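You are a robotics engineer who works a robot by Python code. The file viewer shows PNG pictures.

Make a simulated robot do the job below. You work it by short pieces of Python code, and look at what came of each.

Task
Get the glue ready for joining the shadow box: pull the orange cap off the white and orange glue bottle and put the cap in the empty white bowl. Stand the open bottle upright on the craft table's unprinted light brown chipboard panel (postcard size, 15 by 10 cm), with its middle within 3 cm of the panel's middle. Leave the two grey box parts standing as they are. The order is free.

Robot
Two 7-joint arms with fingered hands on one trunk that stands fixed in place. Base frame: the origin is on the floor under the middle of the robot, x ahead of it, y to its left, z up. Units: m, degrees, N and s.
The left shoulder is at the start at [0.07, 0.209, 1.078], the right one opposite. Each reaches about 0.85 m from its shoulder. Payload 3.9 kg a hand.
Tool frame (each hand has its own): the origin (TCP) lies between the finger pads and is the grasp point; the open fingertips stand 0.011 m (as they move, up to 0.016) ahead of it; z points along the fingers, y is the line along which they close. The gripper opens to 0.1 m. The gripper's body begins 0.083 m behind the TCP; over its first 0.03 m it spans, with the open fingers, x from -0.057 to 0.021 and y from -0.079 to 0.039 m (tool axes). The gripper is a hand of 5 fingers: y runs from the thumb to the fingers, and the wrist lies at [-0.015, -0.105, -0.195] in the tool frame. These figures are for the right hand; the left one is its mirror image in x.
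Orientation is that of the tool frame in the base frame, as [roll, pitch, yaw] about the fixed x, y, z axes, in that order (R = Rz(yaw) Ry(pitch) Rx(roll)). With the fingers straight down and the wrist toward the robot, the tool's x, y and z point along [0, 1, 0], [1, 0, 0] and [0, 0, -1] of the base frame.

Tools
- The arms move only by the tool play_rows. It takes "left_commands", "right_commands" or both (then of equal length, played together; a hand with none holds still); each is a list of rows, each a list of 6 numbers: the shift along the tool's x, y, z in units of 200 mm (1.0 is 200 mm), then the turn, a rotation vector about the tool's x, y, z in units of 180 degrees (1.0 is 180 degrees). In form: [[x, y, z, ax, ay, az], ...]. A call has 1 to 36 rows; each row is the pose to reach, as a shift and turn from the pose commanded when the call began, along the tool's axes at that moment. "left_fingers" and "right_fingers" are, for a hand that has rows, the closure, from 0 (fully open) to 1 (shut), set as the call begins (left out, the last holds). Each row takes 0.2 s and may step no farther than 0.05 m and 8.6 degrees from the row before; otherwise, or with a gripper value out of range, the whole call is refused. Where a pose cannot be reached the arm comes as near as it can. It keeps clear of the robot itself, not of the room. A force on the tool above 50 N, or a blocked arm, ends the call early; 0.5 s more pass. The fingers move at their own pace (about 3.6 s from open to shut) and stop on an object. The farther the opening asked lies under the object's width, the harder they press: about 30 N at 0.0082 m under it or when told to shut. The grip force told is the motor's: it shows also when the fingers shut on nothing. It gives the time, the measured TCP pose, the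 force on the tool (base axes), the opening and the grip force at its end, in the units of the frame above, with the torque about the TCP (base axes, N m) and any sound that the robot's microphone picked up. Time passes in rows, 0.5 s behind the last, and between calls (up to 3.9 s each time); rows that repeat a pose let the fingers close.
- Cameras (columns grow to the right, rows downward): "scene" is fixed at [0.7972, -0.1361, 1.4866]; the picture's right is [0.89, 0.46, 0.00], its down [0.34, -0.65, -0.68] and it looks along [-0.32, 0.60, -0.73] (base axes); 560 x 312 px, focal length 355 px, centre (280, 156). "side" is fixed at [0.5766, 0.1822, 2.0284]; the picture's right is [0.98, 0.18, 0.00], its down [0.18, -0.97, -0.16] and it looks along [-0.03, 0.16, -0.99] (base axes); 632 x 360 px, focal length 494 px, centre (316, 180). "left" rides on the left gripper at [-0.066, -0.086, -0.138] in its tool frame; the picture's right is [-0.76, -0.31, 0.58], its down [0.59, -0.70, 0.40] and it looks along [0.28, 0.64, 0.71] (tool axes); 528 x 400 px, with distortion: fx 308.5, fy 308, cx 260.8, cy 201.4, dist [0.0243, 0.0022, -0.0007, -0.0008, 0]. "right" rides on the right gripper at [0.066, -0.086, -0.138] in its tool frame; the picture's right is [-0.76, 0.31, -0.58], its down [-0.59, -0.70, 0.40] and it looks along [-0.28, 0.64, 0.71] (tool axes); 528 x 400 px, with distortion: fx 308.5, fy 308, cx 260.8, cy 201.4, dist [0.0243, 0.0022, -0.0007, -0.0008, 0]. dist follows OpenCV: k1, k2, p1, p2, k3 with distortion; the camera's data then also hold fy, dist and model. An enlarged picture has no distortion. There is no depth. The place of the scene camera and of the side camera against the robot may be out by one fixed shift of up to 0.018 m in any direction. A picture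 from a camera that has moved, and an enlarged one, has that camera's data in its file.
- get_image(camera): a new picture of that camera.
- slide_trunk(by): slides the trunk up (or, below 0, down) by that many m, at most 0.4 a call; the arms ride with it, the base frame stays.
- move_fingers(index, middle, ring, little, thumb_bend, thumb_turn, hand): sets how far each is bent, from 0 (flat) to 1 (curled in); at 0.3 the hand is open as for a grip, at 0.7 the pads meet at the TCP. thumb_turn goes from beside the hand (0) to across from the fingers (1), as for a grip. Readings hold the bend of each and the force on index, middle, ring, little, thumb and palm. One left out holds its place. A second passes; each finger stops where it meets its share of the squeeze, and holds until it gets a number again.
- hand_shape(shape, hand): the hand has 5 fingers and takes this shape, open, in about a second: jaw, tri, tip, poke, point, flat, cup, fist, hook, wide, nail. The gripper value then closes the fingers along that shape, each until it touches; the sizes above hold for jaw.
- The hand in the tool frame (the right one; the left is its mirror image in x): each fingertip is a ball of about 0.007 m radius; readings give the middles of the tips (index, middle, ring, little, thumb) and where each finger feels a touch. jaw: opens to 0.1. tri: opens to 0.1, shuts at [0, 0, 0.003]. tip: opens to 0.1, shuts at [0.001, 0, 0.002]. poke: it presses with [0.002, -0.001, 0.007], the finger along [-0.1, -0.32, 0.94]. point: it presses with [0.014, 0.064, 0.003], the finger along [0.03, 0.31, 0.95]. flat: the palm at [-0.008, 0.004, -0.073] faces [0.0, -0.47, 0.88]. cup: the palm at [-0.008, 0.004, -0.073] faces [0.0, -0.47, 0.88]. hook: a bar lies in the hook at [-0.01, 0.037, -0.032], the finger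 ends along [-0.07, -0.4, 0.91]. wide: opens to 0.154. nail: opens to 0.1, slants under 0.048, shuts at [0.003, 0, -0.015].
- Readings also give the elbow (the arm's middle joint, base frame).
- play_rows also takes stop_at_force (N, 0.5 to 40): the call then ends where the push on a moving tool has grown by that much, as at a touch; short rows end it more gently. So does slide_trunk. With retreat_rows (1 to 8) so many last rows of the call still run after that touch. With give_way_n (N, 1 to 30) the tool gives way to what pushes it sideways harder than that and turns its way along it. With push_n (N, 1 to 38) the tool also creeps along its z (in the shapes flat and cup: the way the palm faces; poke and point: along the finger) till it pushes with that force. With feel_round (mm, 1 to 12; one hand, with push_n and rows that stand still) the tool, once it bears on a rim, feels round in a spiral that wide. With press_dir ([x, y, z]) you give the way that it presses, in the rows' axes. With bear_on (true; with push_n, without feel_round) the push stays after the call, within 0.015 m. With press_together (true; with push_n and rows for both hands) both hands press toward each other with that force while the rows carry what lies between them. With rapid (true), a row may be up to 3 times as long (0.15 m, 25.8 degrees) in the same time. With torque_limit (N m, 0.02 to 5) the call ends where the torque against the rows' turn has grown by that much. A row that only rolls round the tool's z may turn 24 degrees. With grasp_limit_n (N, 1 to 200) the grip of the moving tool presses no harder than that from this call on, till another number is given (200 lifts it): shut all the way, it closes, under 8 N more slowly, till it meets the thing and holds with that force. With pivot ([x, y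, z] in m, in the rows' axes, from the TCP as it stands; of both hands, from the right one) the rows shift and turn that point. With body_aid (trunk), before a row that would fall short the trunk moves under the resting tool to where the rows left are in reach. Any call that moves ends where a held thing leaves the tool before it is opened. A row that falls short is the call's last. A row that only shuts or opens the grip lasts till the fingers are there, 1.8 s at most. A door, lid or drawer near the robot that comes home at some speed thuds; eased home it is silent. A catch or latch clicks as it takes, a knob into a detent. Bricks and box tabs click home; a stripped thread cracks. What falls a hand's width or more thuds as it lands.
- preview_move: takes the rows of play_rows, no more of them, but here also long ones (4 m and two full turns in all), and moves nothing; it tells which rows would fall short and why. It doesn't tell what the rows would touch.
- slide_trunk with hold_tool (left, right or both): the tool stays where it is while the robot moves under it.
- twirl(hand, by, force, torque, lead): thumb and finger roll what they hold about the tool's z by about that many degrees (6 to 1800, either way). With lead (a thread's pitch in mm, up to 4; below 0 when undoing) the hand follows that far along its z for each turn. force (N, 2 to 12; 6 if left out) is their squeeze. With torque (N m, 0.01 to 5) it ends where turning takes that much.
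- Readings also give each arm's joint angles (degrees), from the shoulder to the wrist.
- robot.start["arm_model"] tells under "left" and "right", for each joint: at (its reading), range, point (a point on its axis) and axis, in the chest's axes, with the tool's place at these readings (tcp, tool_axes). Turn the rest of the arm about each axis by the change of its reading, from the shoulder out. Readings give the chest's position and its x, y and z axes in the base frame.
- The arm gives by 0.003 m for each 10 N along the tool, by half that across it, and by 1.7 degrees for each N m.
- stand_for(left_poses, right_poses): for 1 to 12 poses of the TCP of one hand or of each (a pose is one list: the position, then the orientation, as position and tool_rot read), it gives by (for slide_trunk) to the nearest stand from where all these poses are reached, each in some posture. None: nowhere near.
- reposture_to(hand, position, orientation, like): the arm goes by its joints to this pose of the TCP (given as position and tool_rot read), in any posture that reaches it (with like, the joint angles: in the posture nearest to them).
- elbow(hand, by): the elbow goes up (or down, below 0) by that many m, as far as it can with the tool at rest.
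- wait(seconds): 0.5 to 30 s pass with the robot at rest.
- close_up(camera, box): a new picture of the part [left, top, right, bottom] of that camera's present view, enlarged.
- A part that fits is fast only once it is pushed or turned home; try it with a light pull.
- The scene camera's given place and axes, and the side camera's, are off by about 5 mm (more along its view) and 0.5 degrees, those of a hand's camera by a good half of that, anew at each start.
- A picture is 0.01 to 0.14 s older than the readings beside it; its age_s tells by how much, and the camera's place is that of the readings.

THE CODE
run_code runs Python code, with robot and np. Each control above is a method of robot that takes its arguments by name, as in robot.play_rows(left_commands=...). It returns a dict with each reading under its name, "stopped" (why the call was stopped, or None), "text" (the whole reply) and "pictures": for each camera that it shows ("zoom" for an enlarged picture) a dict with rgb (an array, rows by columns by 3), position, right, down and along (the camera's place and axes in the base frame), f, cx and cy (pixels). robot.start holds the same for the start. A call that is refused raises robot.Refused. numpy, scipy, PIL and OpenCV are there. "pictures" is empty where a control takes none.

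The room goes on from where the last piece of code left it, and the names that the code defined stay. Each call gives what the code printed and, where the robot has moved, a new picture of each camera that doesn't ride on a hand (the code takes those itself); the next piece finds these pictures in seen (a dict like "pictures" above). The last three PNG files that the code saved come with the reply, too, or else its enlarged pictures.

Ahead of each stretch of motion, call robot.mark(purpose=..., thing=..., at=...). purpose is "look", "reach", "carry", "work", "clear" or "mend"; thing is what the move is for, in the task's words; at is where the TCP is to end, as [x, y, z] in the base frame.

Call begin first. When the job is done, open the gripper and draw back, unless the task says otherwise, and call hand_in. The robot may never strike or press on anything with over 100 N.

Request:
begin()

```text
The code runs in /workdir/runs/start0.
time: 0.0
left_position: [0.4243, 0.5374, 1.0432]
left_tool_rot: [179.9, 0.0, 89.9]
left_wrist_force: [0.5, 0.3, -0.7]
left_torque: [0.0, 0.02, 0.05]
left_grip_width: 0.0997
left_finger_force: 0.1
left_shape: jaw
left_bend: [0.3, 0.3, 0.3, 0.3, 0.3, 0.98]
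left_finger forces: [0.1, 0.0, 0.0, 0.0, 0.1, 0.0]
left_fingertips: [[-0.0053, 0.0559, 0.0], [0.0111, 0.0569, 0.0043], [0.0277, 0.0583, -0.0001], [0.043, 0.0543, -0.0206], [0.0008, -0.0586, 0.0032]]
left_joint angles: [158.2, 4.3, -62.3, 98.8, -140.3, 70.0, 74.1]
left_elbow: [0.1917, 0.2556, 1.3381]
right_position: [0.463, 0.1328, 1.0321]
right_tool_rot: [-179.8, 0.0, 129.2]
right_wrist_force: [-0.2, 0.3, 0.8]
right_torque: [-0.02, -0.02, -0.02]
right_grip_width: 0.1
right_finger_force: 0.0
right_shape: jaw
right_bend: [0.3, 0.3, 0.3, 0.3, 0.3, 0.98]
right_finger forces: [0.0, 0.0, 0.1, 0.0, 0.0, 0.0]
right_fingertips: [[0.0062, 0.0549, 0.0003], [-0.0115, 0.0565, 0.0038], [-0.0285, 0.0564, 0.0001], [-0.043, 0.0536, -0.0211], [-0.0004, -0.0577, 0.003]]
right_joint angles: [162.5, -1.8, 44.5, 101.9, -15.6, -33.2, 26.6]
right_elbow: [0.1756, -0.1796, 1.3436]
trunk travel left (down, up): [-0.719, 0.121]
chest position: [-0.0002, -0.0003, 1.0776]
chest axes: [[1.0, 0.0, 0.0], [0.0, 1.0, 0.0], [0.0, 0.0, 1.0]]
at 0 s; pictures: scene, side
```

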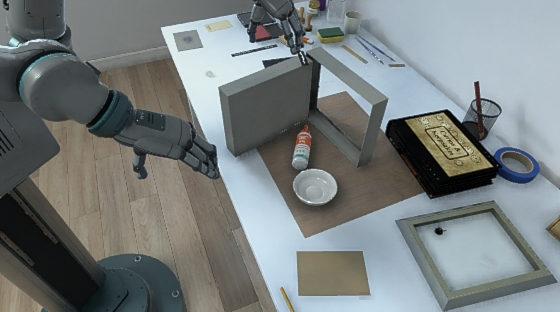

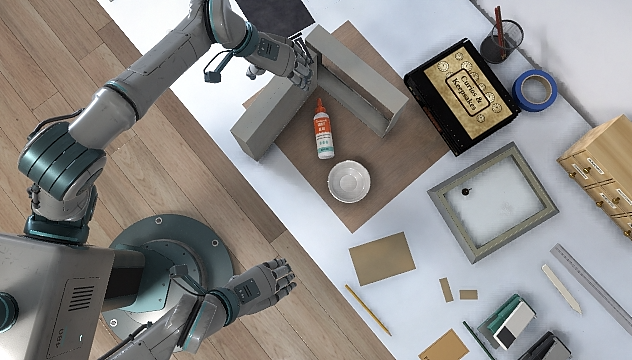

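```python
from PIL import Image
import json
def save(p,name,scale=1):
    im=Image.fromarray(p['rgb'].astype(np.uint8))
    if scale!=1: im=im.resize((int(im.width*scale),int(im.height*scale)),Image.LANCZOS)
    im.save(name)
print(robot.start.keys())
print(robot.start['arm_model'])
for k,v in robot.start['pictures'].items():
    print(k,{a:b for a,b in v.items() if a!='rgb'})
z1=robot.close_up(camera='side',box=[280,80,380,180]); 
z2=robot.close_up(camera='scene',box=[260,105,350,195])
z3=robot.close_up(camera='side',box=[220,10,480,300])
for i,z in enumerate([z1,z2,z3]):
    p=z['pictures']['zoom']; print(p['rgb'].shape,{a:b for a,b in p.items() if a!='rgb'}); save(p,f'z{i}.png')
print(z1['text'])
```

```text
dict_keys(['stopped', 'text', 'time', 'left_position', 'left_tool_rot', 'left_wrist_force', 'left_torque', 'left_grip_width', 'left_finger_force', 'left_shape', 'left_bend', 'left_finger forces', 'left_fingertips', 'left_joint angles', 'left_elbow', 'right_position', 'right_tool_rot', 'right_wrist_force', 'right_torque', 'right_grip_width', 'right_finger_force', 'right_shape', 'right_bend', 'right_finger forces', 'right_fingertips', 'right_joint angles', 'right_elbow', 'trunk travel left (down, up)', 'chest position', 'chest axes', 'pictures', 'arm_model'])
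{'left': {'at': [158.24, 4.29, -62.27, 98.83, -140.34, 70.0, 74.12], 'range': [[-66.0, 170.0], [-23.0, 147.0], [-147.0, 147.0], [2.0, 144.0], [-164.0, 164.0], [-164.0, 164.0], [-172.0, 172.0]], 'point': [[0.07, 0.1395, 0.0], [0.07, 0.2087, 0.0], [0.1019, 0.2152, 0.0801], [0.1886, 0.2565, 0.2599], [0.2386, 0.3555, 0.2458], [0.3179, 0.5526, 0.1602], [0.351, 0.5526, 0.1163]], 'axis': [[0.0, -1.0, 0.0], [-0.9287, 0.0, 0.3707], [-0.3697, -0.0747, -0.9261], [-0.8349, 0.4641, 0.2958], [-0.3461, -0.8607, 0.3734], [-0.9662, -0.2368, -0.102], [-0.6019, -0.0002, 0.7986]], 'slides': [False, False, False, False, False, False, False], 'tcp': [0.4231, 0.5377, -0.0347], 'tool_axes': [[0.0001, 1.0, 0.0003], [1.0, -0.0001, 0.0001], [0.0001, 0.0003, -1.0]]}, 'right': {'at': [162.47, -1.76, 44.49, 101.93, -15.61, -33.16, 26.62], 'range': [[-66.0, 170.0], [-23.0, 147.0], [-147.0, 147.0], [2.0, 144.0], [-164.0, 164.0], [-164.0, 164.0], [-172.0, 172.0]], 'point': [[0.07, -0.1395, 0.0], [0.07, -0.2088, 0.0], [0.096, -0.2061, 0.0824], [0.1767, -0.1791, 0.2676], [0.2539, -0.1007, 0.2478], [0.3907, 0.0548, 0.15], [0.4164, 0.0757, 0.106]], 'axis': [[0.0, -1.0, 0.0], [0.9536, 0.0, -0.3011], [0.301, 0.0307, 0.9531], [-0.6748, 0.713, 0.1901], [0.5971, 0.679, -0.4272], [0.9625, -0.2144, -0.1663], [0.4664, 0.3803, -0.7987]], 'slides': [False, False, False, False, False, False, False], 'tcp': [0.4627, 0.1329, -0.045], 'tool_axes': [[-0.6315, 0.7753, 0.0004], [0.7753, 0.6315, 0.0], [-0.0003, 0.0003, -1.0]]}}
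scene {'position': array([ 0.7972, -0.1361,  1.4866]), 'right': array([0.8864, 0.4628, 0.    ]), 'down': array([ 0.3391, -0.6496, -0.6805]), 'along': array([-0.315 ,  0.6032, -0.7328]), 'f': 355.3, 'cx': 280.0, 'cy': 156.0, 'age_s': 0.066}
right {'position': array([0.354 , 0.1306, 1.1695]), 'right': array([ 0.7162, -0.3926,  0.577 ]), 'down': array([-0.1726, -0.9008, -0.3986]), 'along': array([ 0.6762,  0.1858, -0.7128]), 'f': 308.5, 'cx': 260.8, 'cy': 201.4, 'fy': 308.0, 'dist': array([ 0.0243,  0.0022, -0.0007, -0.0008,  0.    ]), 'model': 'radial', 'age_s': 0.028}
left {'position': array([0.337 , 0.472 , 1.1807]), 'right': array([-0.307 , -0.7569, -0.577 ]), 'down': array([-0.7029,  0.5891, -0.3987]), 'along': array([ 0.6416,  0.2832, -0.7128]), 'f': 308.5, 'cx': 260.8, 'cy': 201.4, 'fy': 308.0, 'dist': array([ 0.0243,  0.0022, -0.0007, -0.0008,  0.    ]), 'model': 'radial', 'age_s': 0.051}
side {'position': array([0.5766, 0.1822, 2.0284]), 'right': array([0.9833, 0.1822, 0.    ]), 'down': array([ 0.1797, -0.9699, -0.164 ]), 'along': array([-0.0299,  0.1613, -0.9865]), 'f': 494.5, 'cx': 316.0, 'cy': 180.0, 'age_s': 0.074}
(360, 632, 3) {'position': array([0.5766, 0.1822, 2.0284]), 'right': array([0.9833, 0.1822, 0.    ]), 'down': array([ 0.1797, -0.9699, -0.164 ]), 'along': array([-0.0299,  0.1613, -0.9865]), 'f': 1780.4, 'cx': 265.6, 'cy': 360.0, 'age_s': 0.074}
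(312, 560, 3) {'position': array([ 0.7972, -0.1361,  1.4866]), 'right': array([0.8864, 0.4628, 0.    ]), 'down': array([ 0.3391, -0.6496, -0.6805]), 'along': array([-0.315 ,  0.6032, -0.7328]), 'f': 1231.7, 'cx': 193.3, 'cy': 176.8, 'age_s': 0.066}
(360, 632, 3) {'position': array([0.5766, 0.1822, 2.0284]), 'right': array([0.9833, 0.1822, 0.    ]), 'down': array([ 0.1797, -0.9699, -0.164 ]), 'along': array([-0.0299,  0.1613, -0.9865]), 'f': 613.9, 'cx': 273.8, 'cy': 211.0, 'age_s': 0.074}
3.60 times; it has an f, cx and cy of its own
at 0 s; pictures: z0.png, z1.png, z2.png
```

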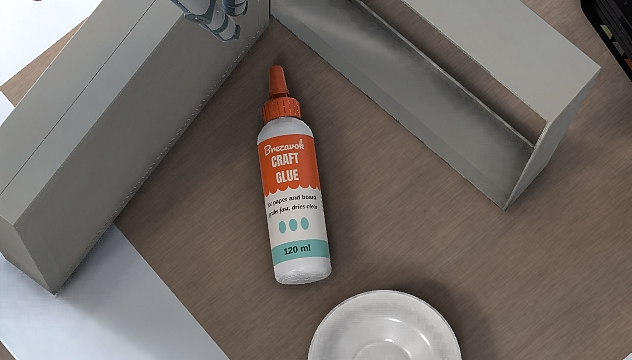

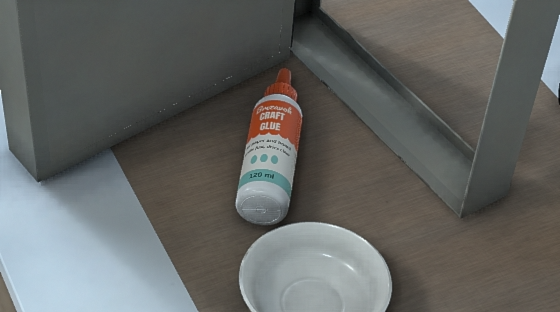

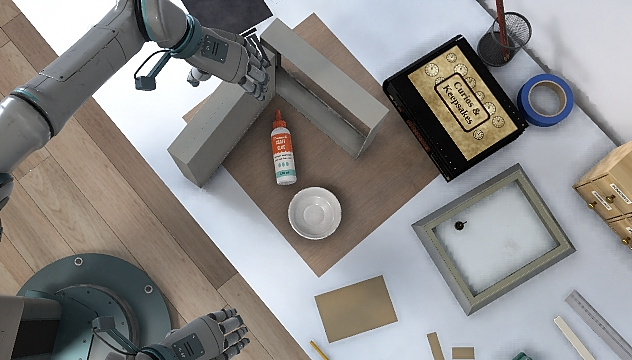

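```python
P=robot.start['pictures']
save(P['left'],'l.png',2); save(P['right'],'r.png',2)
z4=robot.close_up(camera='side',box=[290,85,350,125]); save(z4['pictures']['zoom'],'z4.png',1.5)
print({a:b for a,b in z4['pictures']['zoom'].items() if a!='rgb'})
```

```text
{'position': array([0.5766, 0.1822, 2.0284]), 'right': array([0.9833, 0.1822, 0.    ]), 'down': array([ 0.1797, -0.9699, -0.164 ]), 'along': array([-0.0299,  0.1613, -0.9865]), 'f': 4450.9, 'cx': 280.0, 'cy': 855.0, 'age_s': 0.074}
at 0 s; pictures: l.png, r.png, z4.png
```

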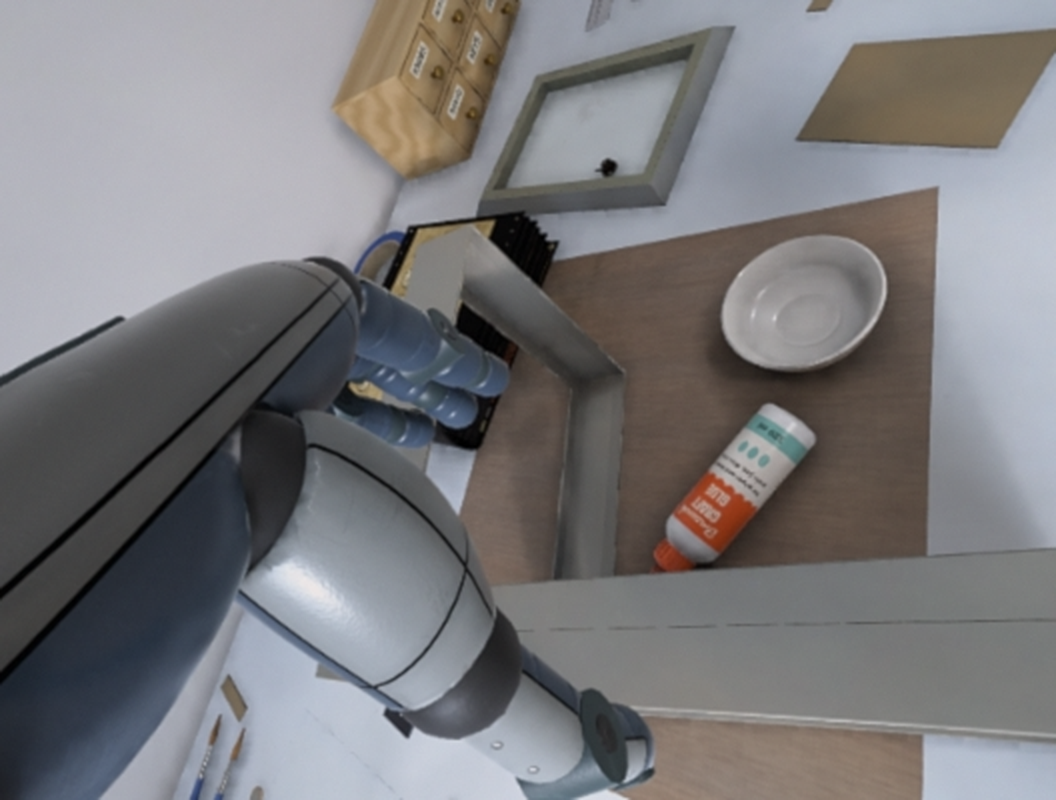

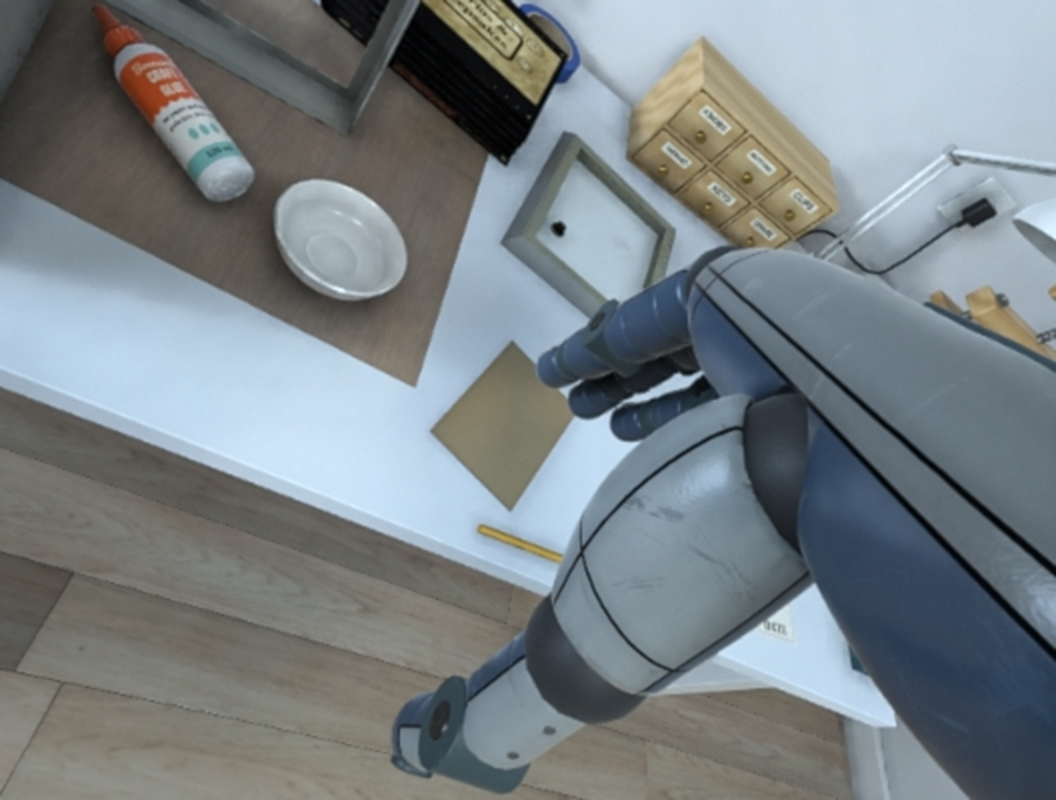

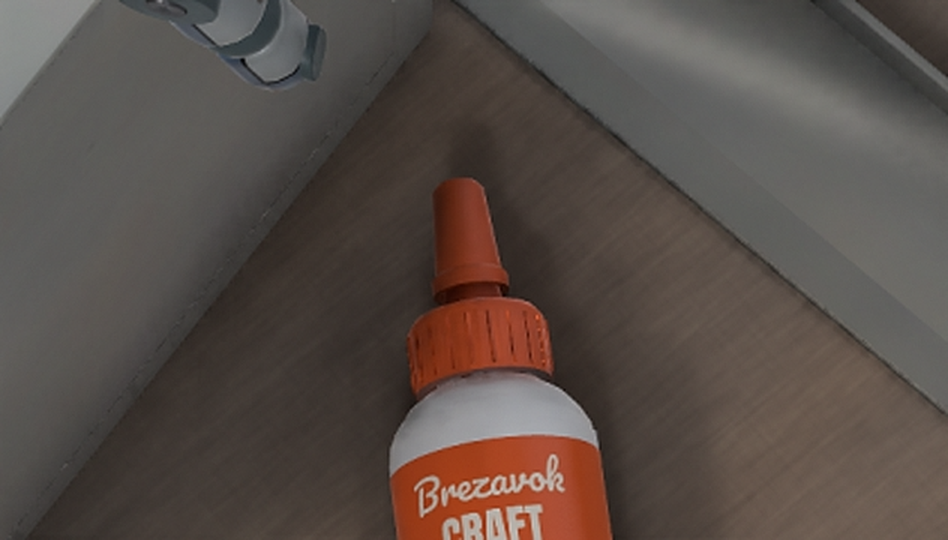

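```python
import cv2
from scipy.spatial.transform import Rotation as Rot
np.set_printoptions(precision=4,suppress=True,linewidth=160)
def ray(p,u,v):
    f=p['f'];fy=p.get('fy',f)
    if 'dist' in p and p['dist'] is not None:
        K=np.array([[f,0,p['cx']],[0,fy,p['cy']],[0,0,1]])
        x,y=cv2.undistortPoints(np.array([[[u,v]]],float),K,np.array(p['dist'],float))[0,0]
    else: x,y=(u-p['cx'])/f,(v-p['cy'])/fy
    d=np.array(p['right'])*x+np.array(p['down'])*y+np.array(p['along'])
    return np.array(p['position']),d/np.linalg.norm(d)
def proj(p,X):
    d=np.array(X)-p['position'];x,y,z=d@p['right'],d@p['down'],d@p['along']
    x/=z;y/=z
    if 'dist' in p and p['dist'] is not None:
        k1,k2,p1,p2,k3=p['dist'];r2=x*x+y*y;k=1+k1*r2+k2*r2*r2
        x,y=x*k+2*p1*x*y+p2*(r2+2*x*x),y*k+p1*(r2+2*y*y)+2*p2*x*y
    return np.array([p['cx']+p['f']*x,p['cy']+p.get('fy',p['f'])*y])
def tri(obs):
    A=np.zeros((3,3));b=np.zeros(3);rs=[ray(*o) for o in obs]
    for o,d in rs:
        M=np.eye(3)-np.outer(d,d);A+=M;b+=M@o
    X=np.linalg.solve(A,b)
    return X,np.array([np.linalg.norm(np.cross(X-o,d)) for o,d in rs])
def onz(p,u,v,z):
    o,d=ray(p,u,v);return o+d*(z-o[2])/d[2]
S,C,L,R=P['side'],P['scene'],P['left'],P['right']
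Z1,Z2,Z4=z1['pictures']['zoom'],z2['pictures']['zoom'],z4['pictures']['zoom']
pts={
'matcorner':[(S,352.5,233),(C,306,237),(L,469,93.5),(R,208,193)],
'panel_a':[(S,348.5,248.5),(C,297,251.5),(L,499,74),(R,215,215.5)],
'panel_b':[(S,404,231.5),(C,363,251),(L,398,69.5),(R,256,170.5)],
'panel_c':[(S,416,268),(C,370.5,295),(L,427,22)],
'panel_d':[(S,360,286),(C,298,296),(R,255,255)],
'frame_foot':[(Z1,503,210),(Z2,462,217),(L,312.5,186),(R,174,67)],
'captip':[(Z4,458/1.5,180/1.5),(Z2,285,69),(R,49,3)],
'bottom':[(Z1,304,278),(Z2,261,210),(R,115,91)],
'box_foot':[(Z1,54,295),(Z2,39,181)],
}
for k,o in pts.items():
    print(k,*tri(o))
    if len(o)==4: print('   fixed',*tri(o[:2]),'hand',*tri(o[2:]))
za=robot.close_up(camera='side',box=[220,15,420,170]); save(za['pictures']['zoom'],'za.png',2)
zb=robot.close_up(camera='scene',box=[205,35,400,175]); save(zb['pictures']['zoom'],'zb.png',2)
ZA,ZB=za['pictures']['zoom'],zb['pictures']['zoom']
```

```text
matcorner [0.6531 0.276  0.7389] [0.0042 0.0014 0.0025 0.0036]
   fixed [0.6544 0.2719 0.747 ] [0.0014 0.0014] hand [0.6493 0.278  0.743 ] [0.0018 0.0018]
panel_a [0.6502 0.2341 0.7373] [0.0034 0.002  0.0018 0.0038]
   fixed [0.6512 0.231  0.7426] [0.0016 0.0016] hand [0.6465 0.2365 0.7421] [0.0014 0.0014]
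panel_b [0.7846 0.3048 0.7383] [0.0043 0.0018 0.0013 0.004 ]
   fixed [0.7846 0.3002 0.7454] [0.0015 0.0015] hand [0.7797 0.3069 0.7428] [0.001 0.001]
panel_c [0.8312 0.215  0.7367] [0.0009 0.0015 0.001 ]
panel_d [0.6969 0.1453 0.7377] [0.0018 0.0043 0.0053]
frame_foot [0.6879 0.5409 0.7414] [0.0055 0.0022 0.0031 0.0058]
   fixed [0.6894 0.5344 0.7458] [0.0008 0.0008] hand [0.6831 0.542  0.7472] [0.0022 0.0022]
captip [0.501  0.6067 0.7684] [0.0048 0.002  0.0041]
bottom [0.5502 0.4557 0.7642] [0.005  0.0033 0.0064]
box_foot [0.3747 0.4085 0.7516] [0.0028 0.0028]
at 0 s; pictures: za.png, zb.png
```

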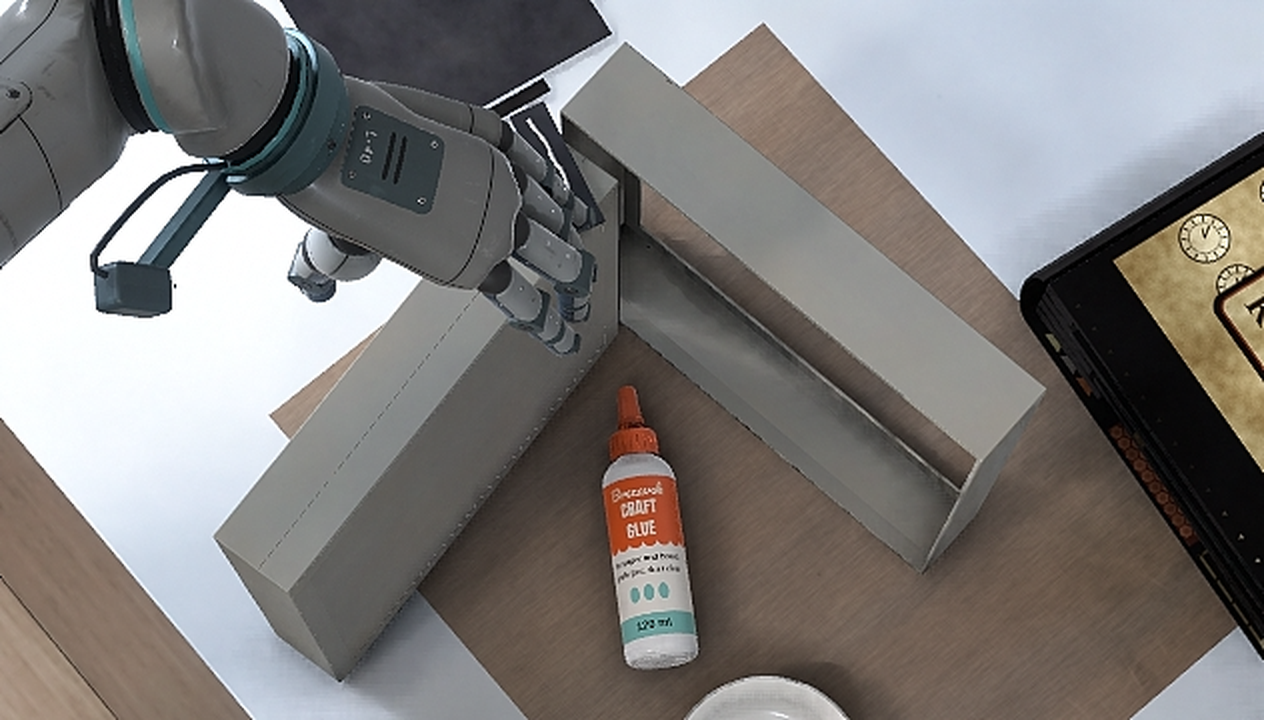

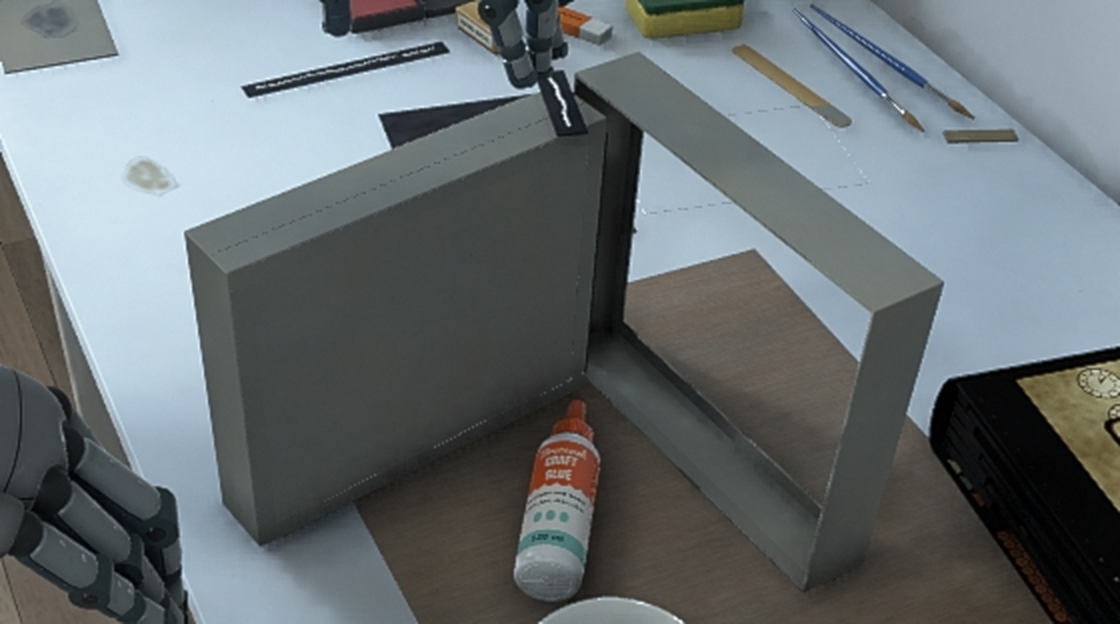

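```python
h=lambda p,u,v:(p,u/2,v/2)
pts2={
'box_top_in_near':[h(ZA,290,592),h(ZB,227,273)],
'box_top_out_near':[h(ZA,215,538),h(ZB,185,232)],
'box_top_in_far':[h(ZA,618,182),h(ZB,606,119)],
'box_foot_near':[h(ZA,340,683),h(ZB,260,546)],
'corner_foot':[h(ZA,619,330),h(ZB,586,374)],
'fr_top_in_near':[h(ZA,978,460),h(ZB,873,312)],
'fr_top_out_near':[h(ZA,1046,390),h(ZB,943,283)],
'fr_top_in_far':[h(ZA,561,110),h(ZB,575,75)],
'fr_top_out_far':[h(ZA,626,42),h(ZB,638,52)],
'fr_foot':[h(ZA,922,573),h(ZB,806,590)],
}
for k,o in pts2.items(): print(k,*tri(o))
zb=0.745+0.02
for n,(u,v) in {'tip':(458,180),'tipL':(433,185),'tipR':(484,181),'capbL':(433,290),'capbR':(510,280),'capLlow':(435,272),'capRlow':(502,263),'colTL':(412,325),'colTR':(545,310),'colL':(408,360),'colR':(553,345),'colBL':(415,395),'colBR':(553,372),'shL':(390,470),'shR':(598,445)}.items():
    print(n,onz(Z4,u/1.5,v/1.5,zb))
for n,(u,v) in {'bL':(275,277),'bR':(331,269),'mL':(265,200),'mR':(321,193)}.items(): print(n,onz(Z1,u,v,zb))
zc=robot.close_up(camera='side',box=[300,130,400,215]); ZC=zc['pictures']['zoom'];save(ZC,'zc.png',2)
zd=robot.close_up(camera='right',box=[30,0,150,110]); ZD=zd['pictures']['zoom'];save(ZD,'zd.png',2)
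ze=robot.close_up(camera='left',box=[300,110,460,300]); ZE=ze['pictures']['zoom'];save(ZE,'ze.png',2)
```

```text
box_top_in_near [0.3758 0.409  0.9651] [0.0027 0.0027]
box_top_out_near [0.3354 0.4284 0.9654] [0.0025 0.0025]
box_top_in_far [0.4918 0.6422 0.9623] [0.0019 0.0019]
box_foot_near [0.3741 0.4081 0.7506] [0.0032 0.0032]
corner_foot [0.493  0.6395 0.7628] [0.0022 0.0022]
fr_top_in_near [0.6889 0.5341 0.9659] [0.0003 0.0003]
fr_top_out_near [0.715  0.5742 0.9664] [0.0009 0.0009]
fr_top_in_far [0.4576 0.6719 0.9667] [0.0021 0.0021]
fr_top_out_far [0.4826 0.712  0.9685] [0.0022 0.0022]
fr_foot [0.6901 0.5338 0.7478] [0.0011 0.0011]
tip [0.5055 0.6069 0.765 ]
tipL [0.5009 0.605  0.765 ]
tipR [0.5106 0.6076 0.765 ]
capbL [0.5048 0.5838 0.765 ]
capbR [0.5193 0.5886 0.765 ]
capLlow [0.5045 0.5875 0.765 ]
capRlow [0.5171 0.5917 0.765 ]
colTL [0.502 0.576 0.765]
colTR [0.5272 0.5838 0.765 ]
colL [0.5025 0.5689 0.765 ]
colR [0.53   0.5771 0.765 ]
colBL [0.5052 0.5621 0.765 ]
colBR [0.531  0.5717 0.765 ]
shL [0.5032 0.5463 0.765 ]
shR [0.5423 0.5587 0.765 ]
bL [0.5339 0.45   0.765 ]
bR [0.5728 0.4632 0.765 ]
mL [0.5163 0.5051 0.765 ]
mR [0.5556 0.5178 0.765 ]
at 0 s; pictures: zc.png, zd.png, ze.png
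```

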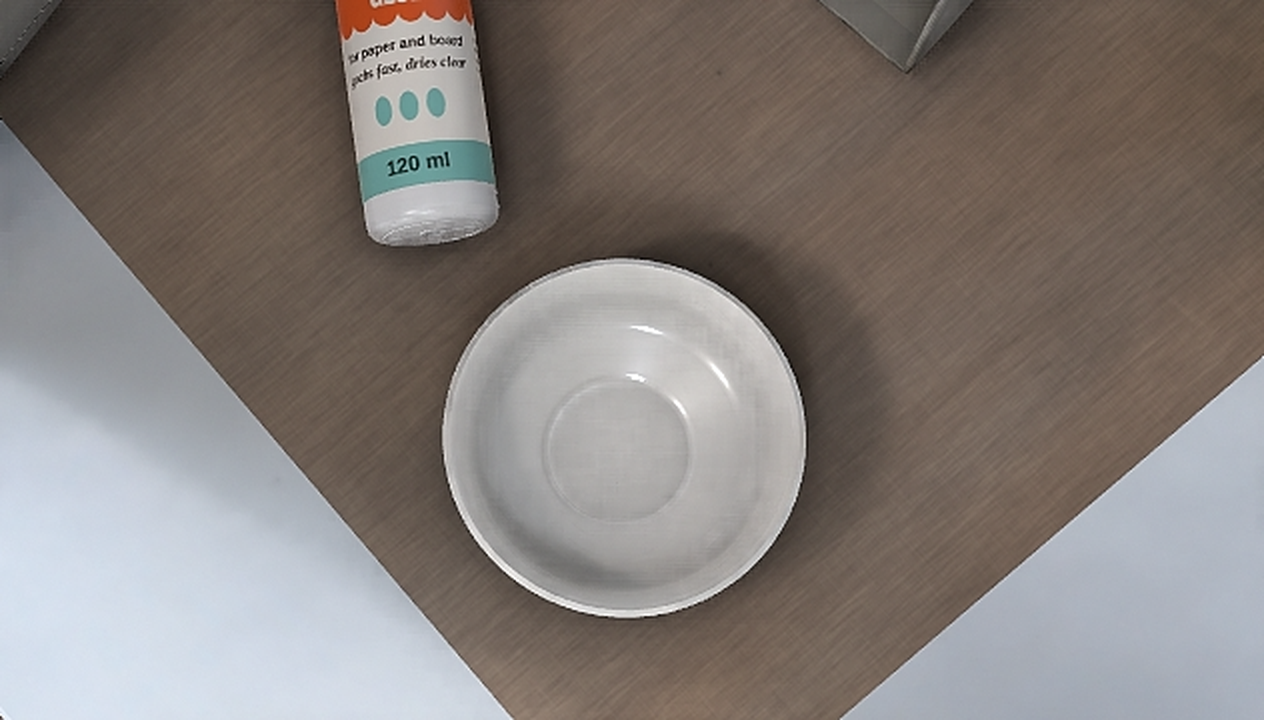

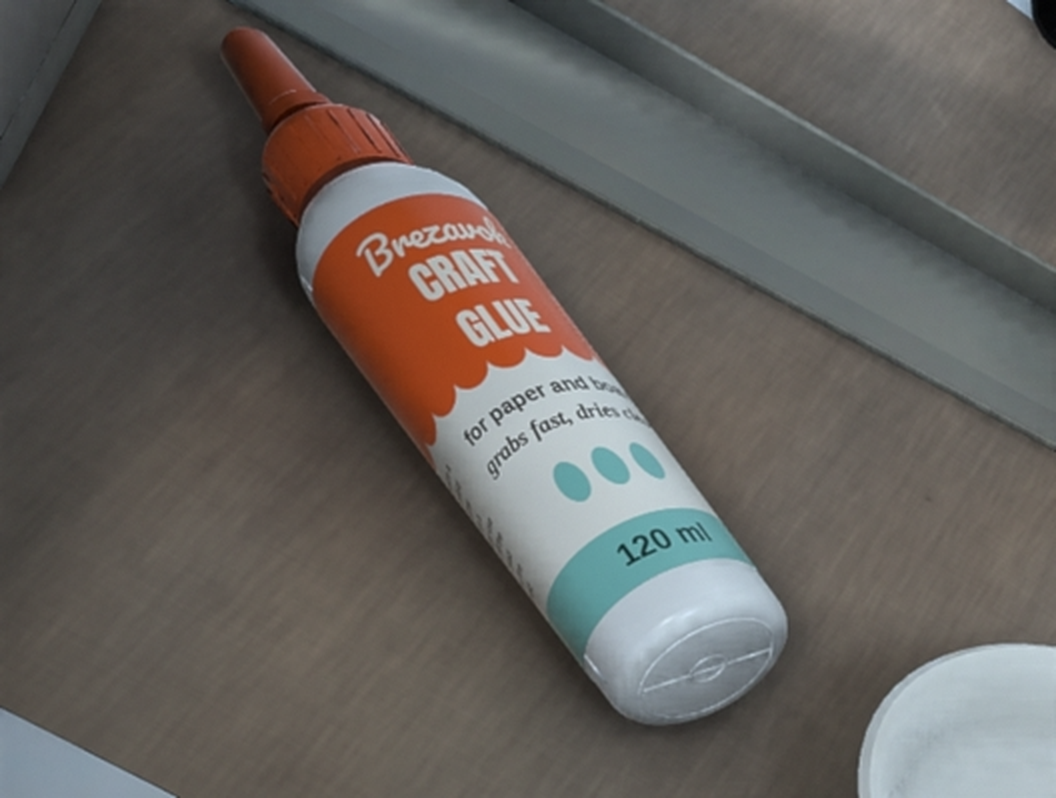

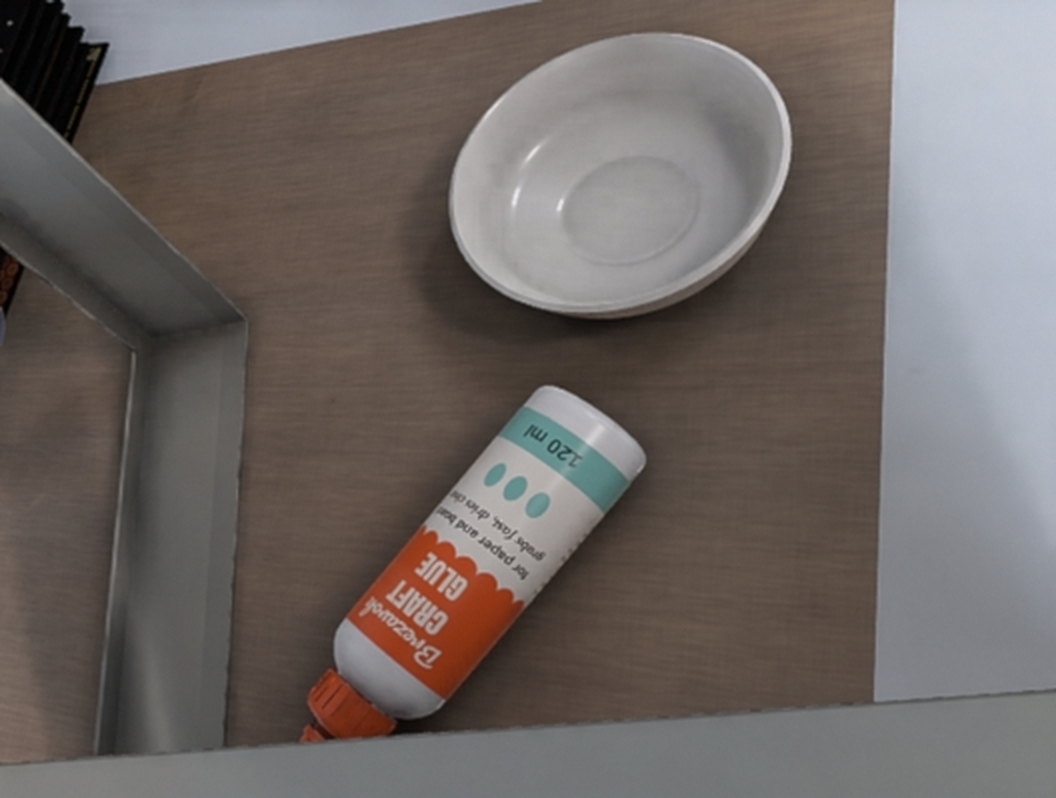

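```python
zf=robot.close_up(camera='side',box=[190,0,330,100]); ZF=zf['pictures']['zoom']
zg=robot.close_up(camera='side',box=[160,240,310,340]); ZG=zg['pictures']['zoom']
zh=robot.close_up(camera='scene',box=[80,80,230,190]); ZH=zh['pictures']['zoom']
st=robot.start
def pose(r,hand):
    return np.array(r[hand+'_position']),Rot.from_euler('xyz',r[hand+'_tool_rot'],degrees=True).as_matrix()
def overlay(p,name,pts,scale=2,col=(255,0,0),rad=3):
    im=cv2.resize(p['rgb'].astype(np.uint8),None,fx=scale,fy=scale,interpolation=cv2.INTER_CUBIC)
    for X in pts:
        u,v=proj(p,X)*scale
        if abs(u)<1e4 and abs(v)<1e4: cv2.circle(im,(int(round(u)),int(round(v))),rad,col,-1)
    Image.fromarray(im).save(name)
def handpts(r,hand):
    p,Rm=pose(r,hand);s=1 if hand=='right' else -1
    return [p+Rm@np.array(t) for t in list(r[hand+'_fingertips'])+[[s*0.066,-0.086,-0.138],[-s*0.015,-0.105,-0.195],[0,0,0]]]
overlay(ZF,'zf.png',handpts(st,'left'));overlay(ZG,'zg.png',handpts(st,'right'));overlay(ZH,'zh.png',handpts(st,'right'))
```

```text
at 0 s; pictures: zf.png, zg.png, zh.png
```

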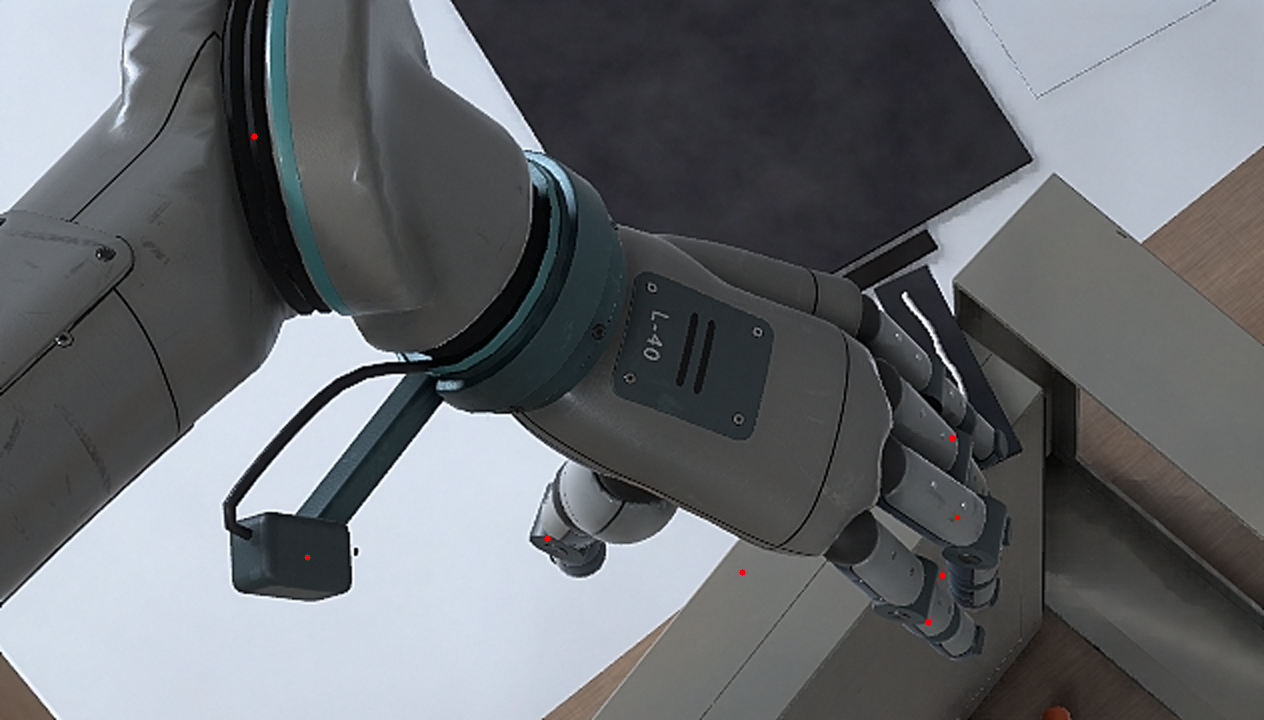

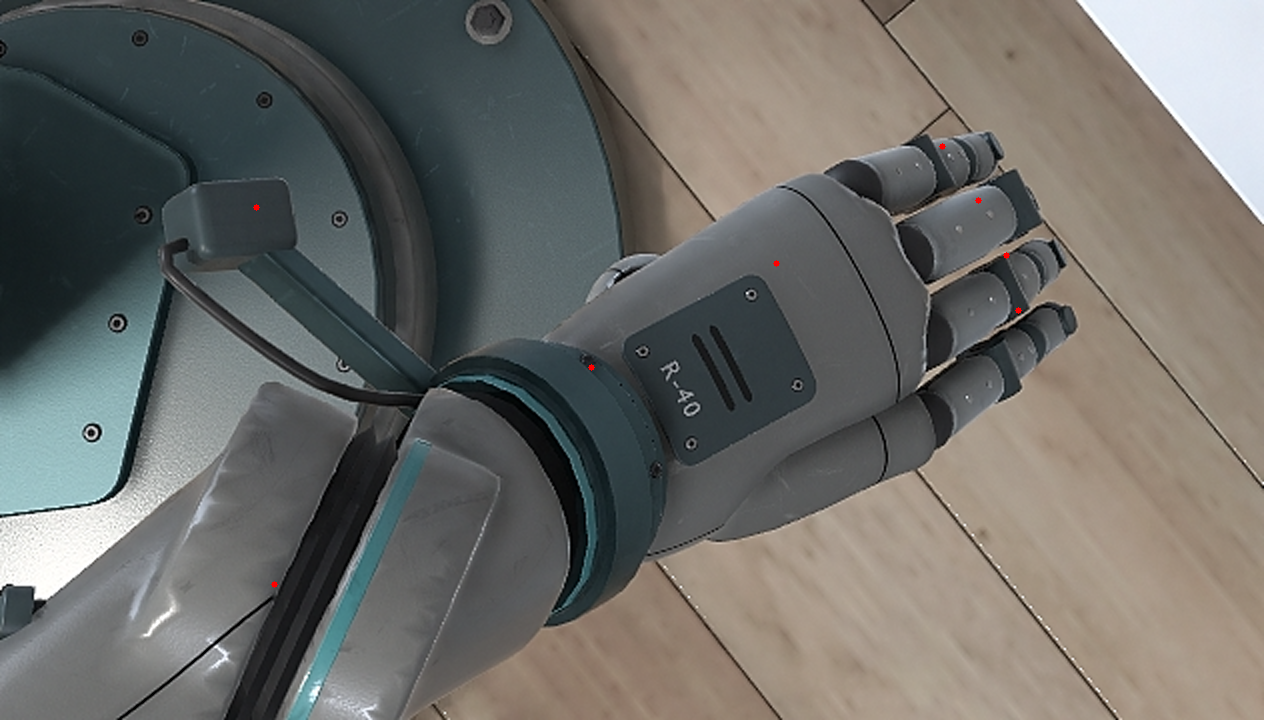

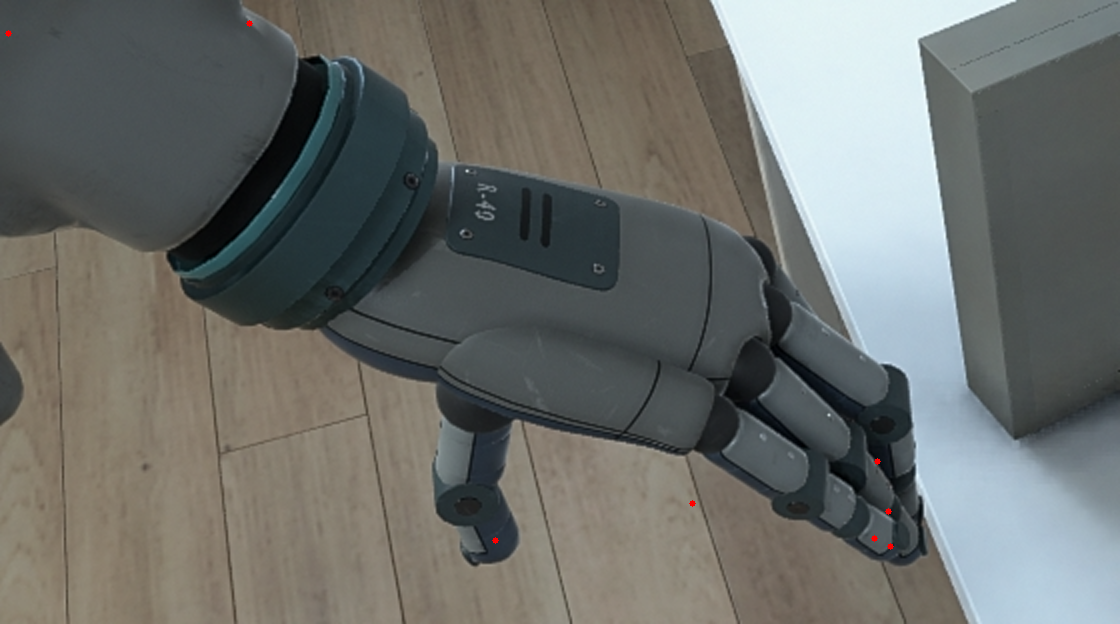

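```python
def zoom(cam,box,name=None,scale=2):
    p=robot.close_up(camera=cam,box=box)['pictures']['zoom']
    if name: save(p,name,scale)
    return p
PS=zoom('side',[325,215,440,300],'ps.png');PC=zoom('scene',[270,220,400,305],'pc.png');PL=zoom('left',[380,0,528,110],'pl.png')
```

```text
at 0 s; pictures: ps.png, pc.png, pl.png
```

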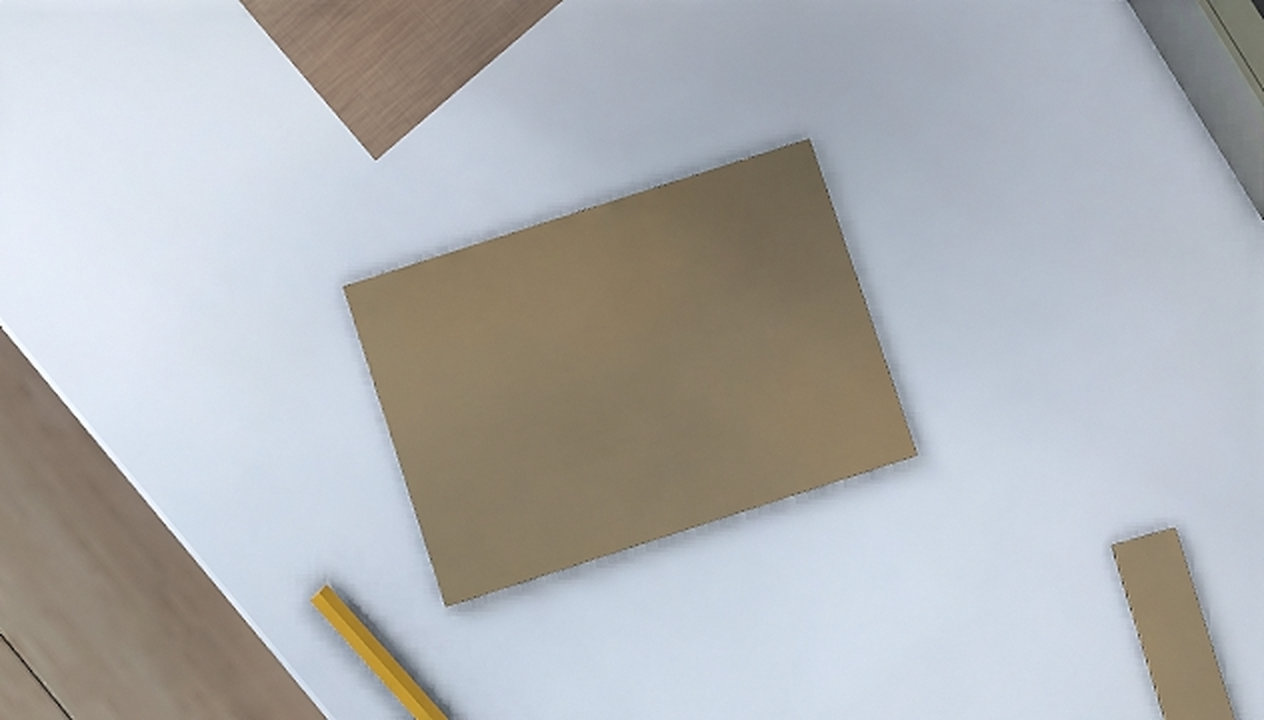

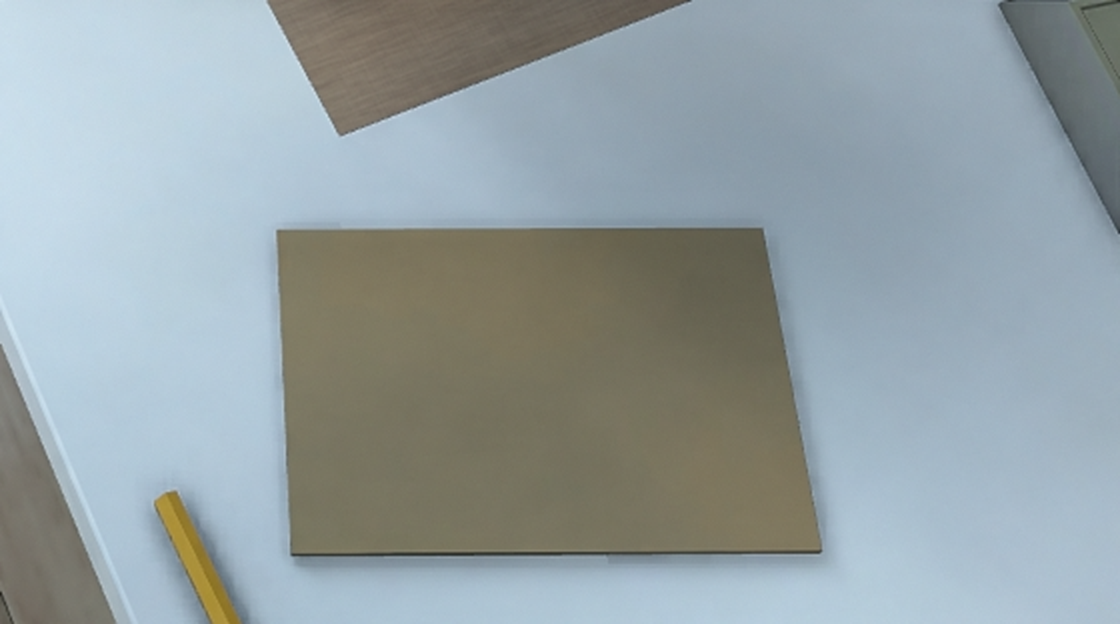

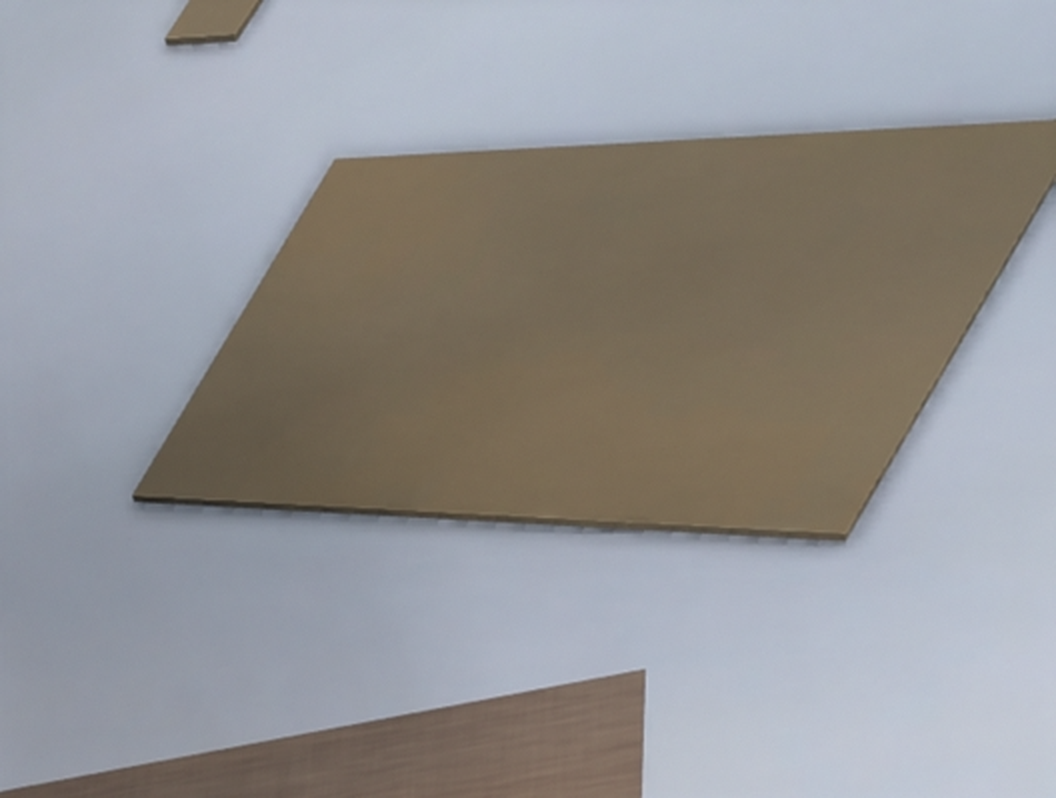

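```python
PR=zoom('right',[180,160,320,280],'pr.png');PR2=zoom('right',[120,40,270,160],'pr2.png');PC2=zoom('scene',[270,120,380,212],'pc2.png')
```

```text
at 0 s; pictures: pr.png, pr2.png, pc2.png
```

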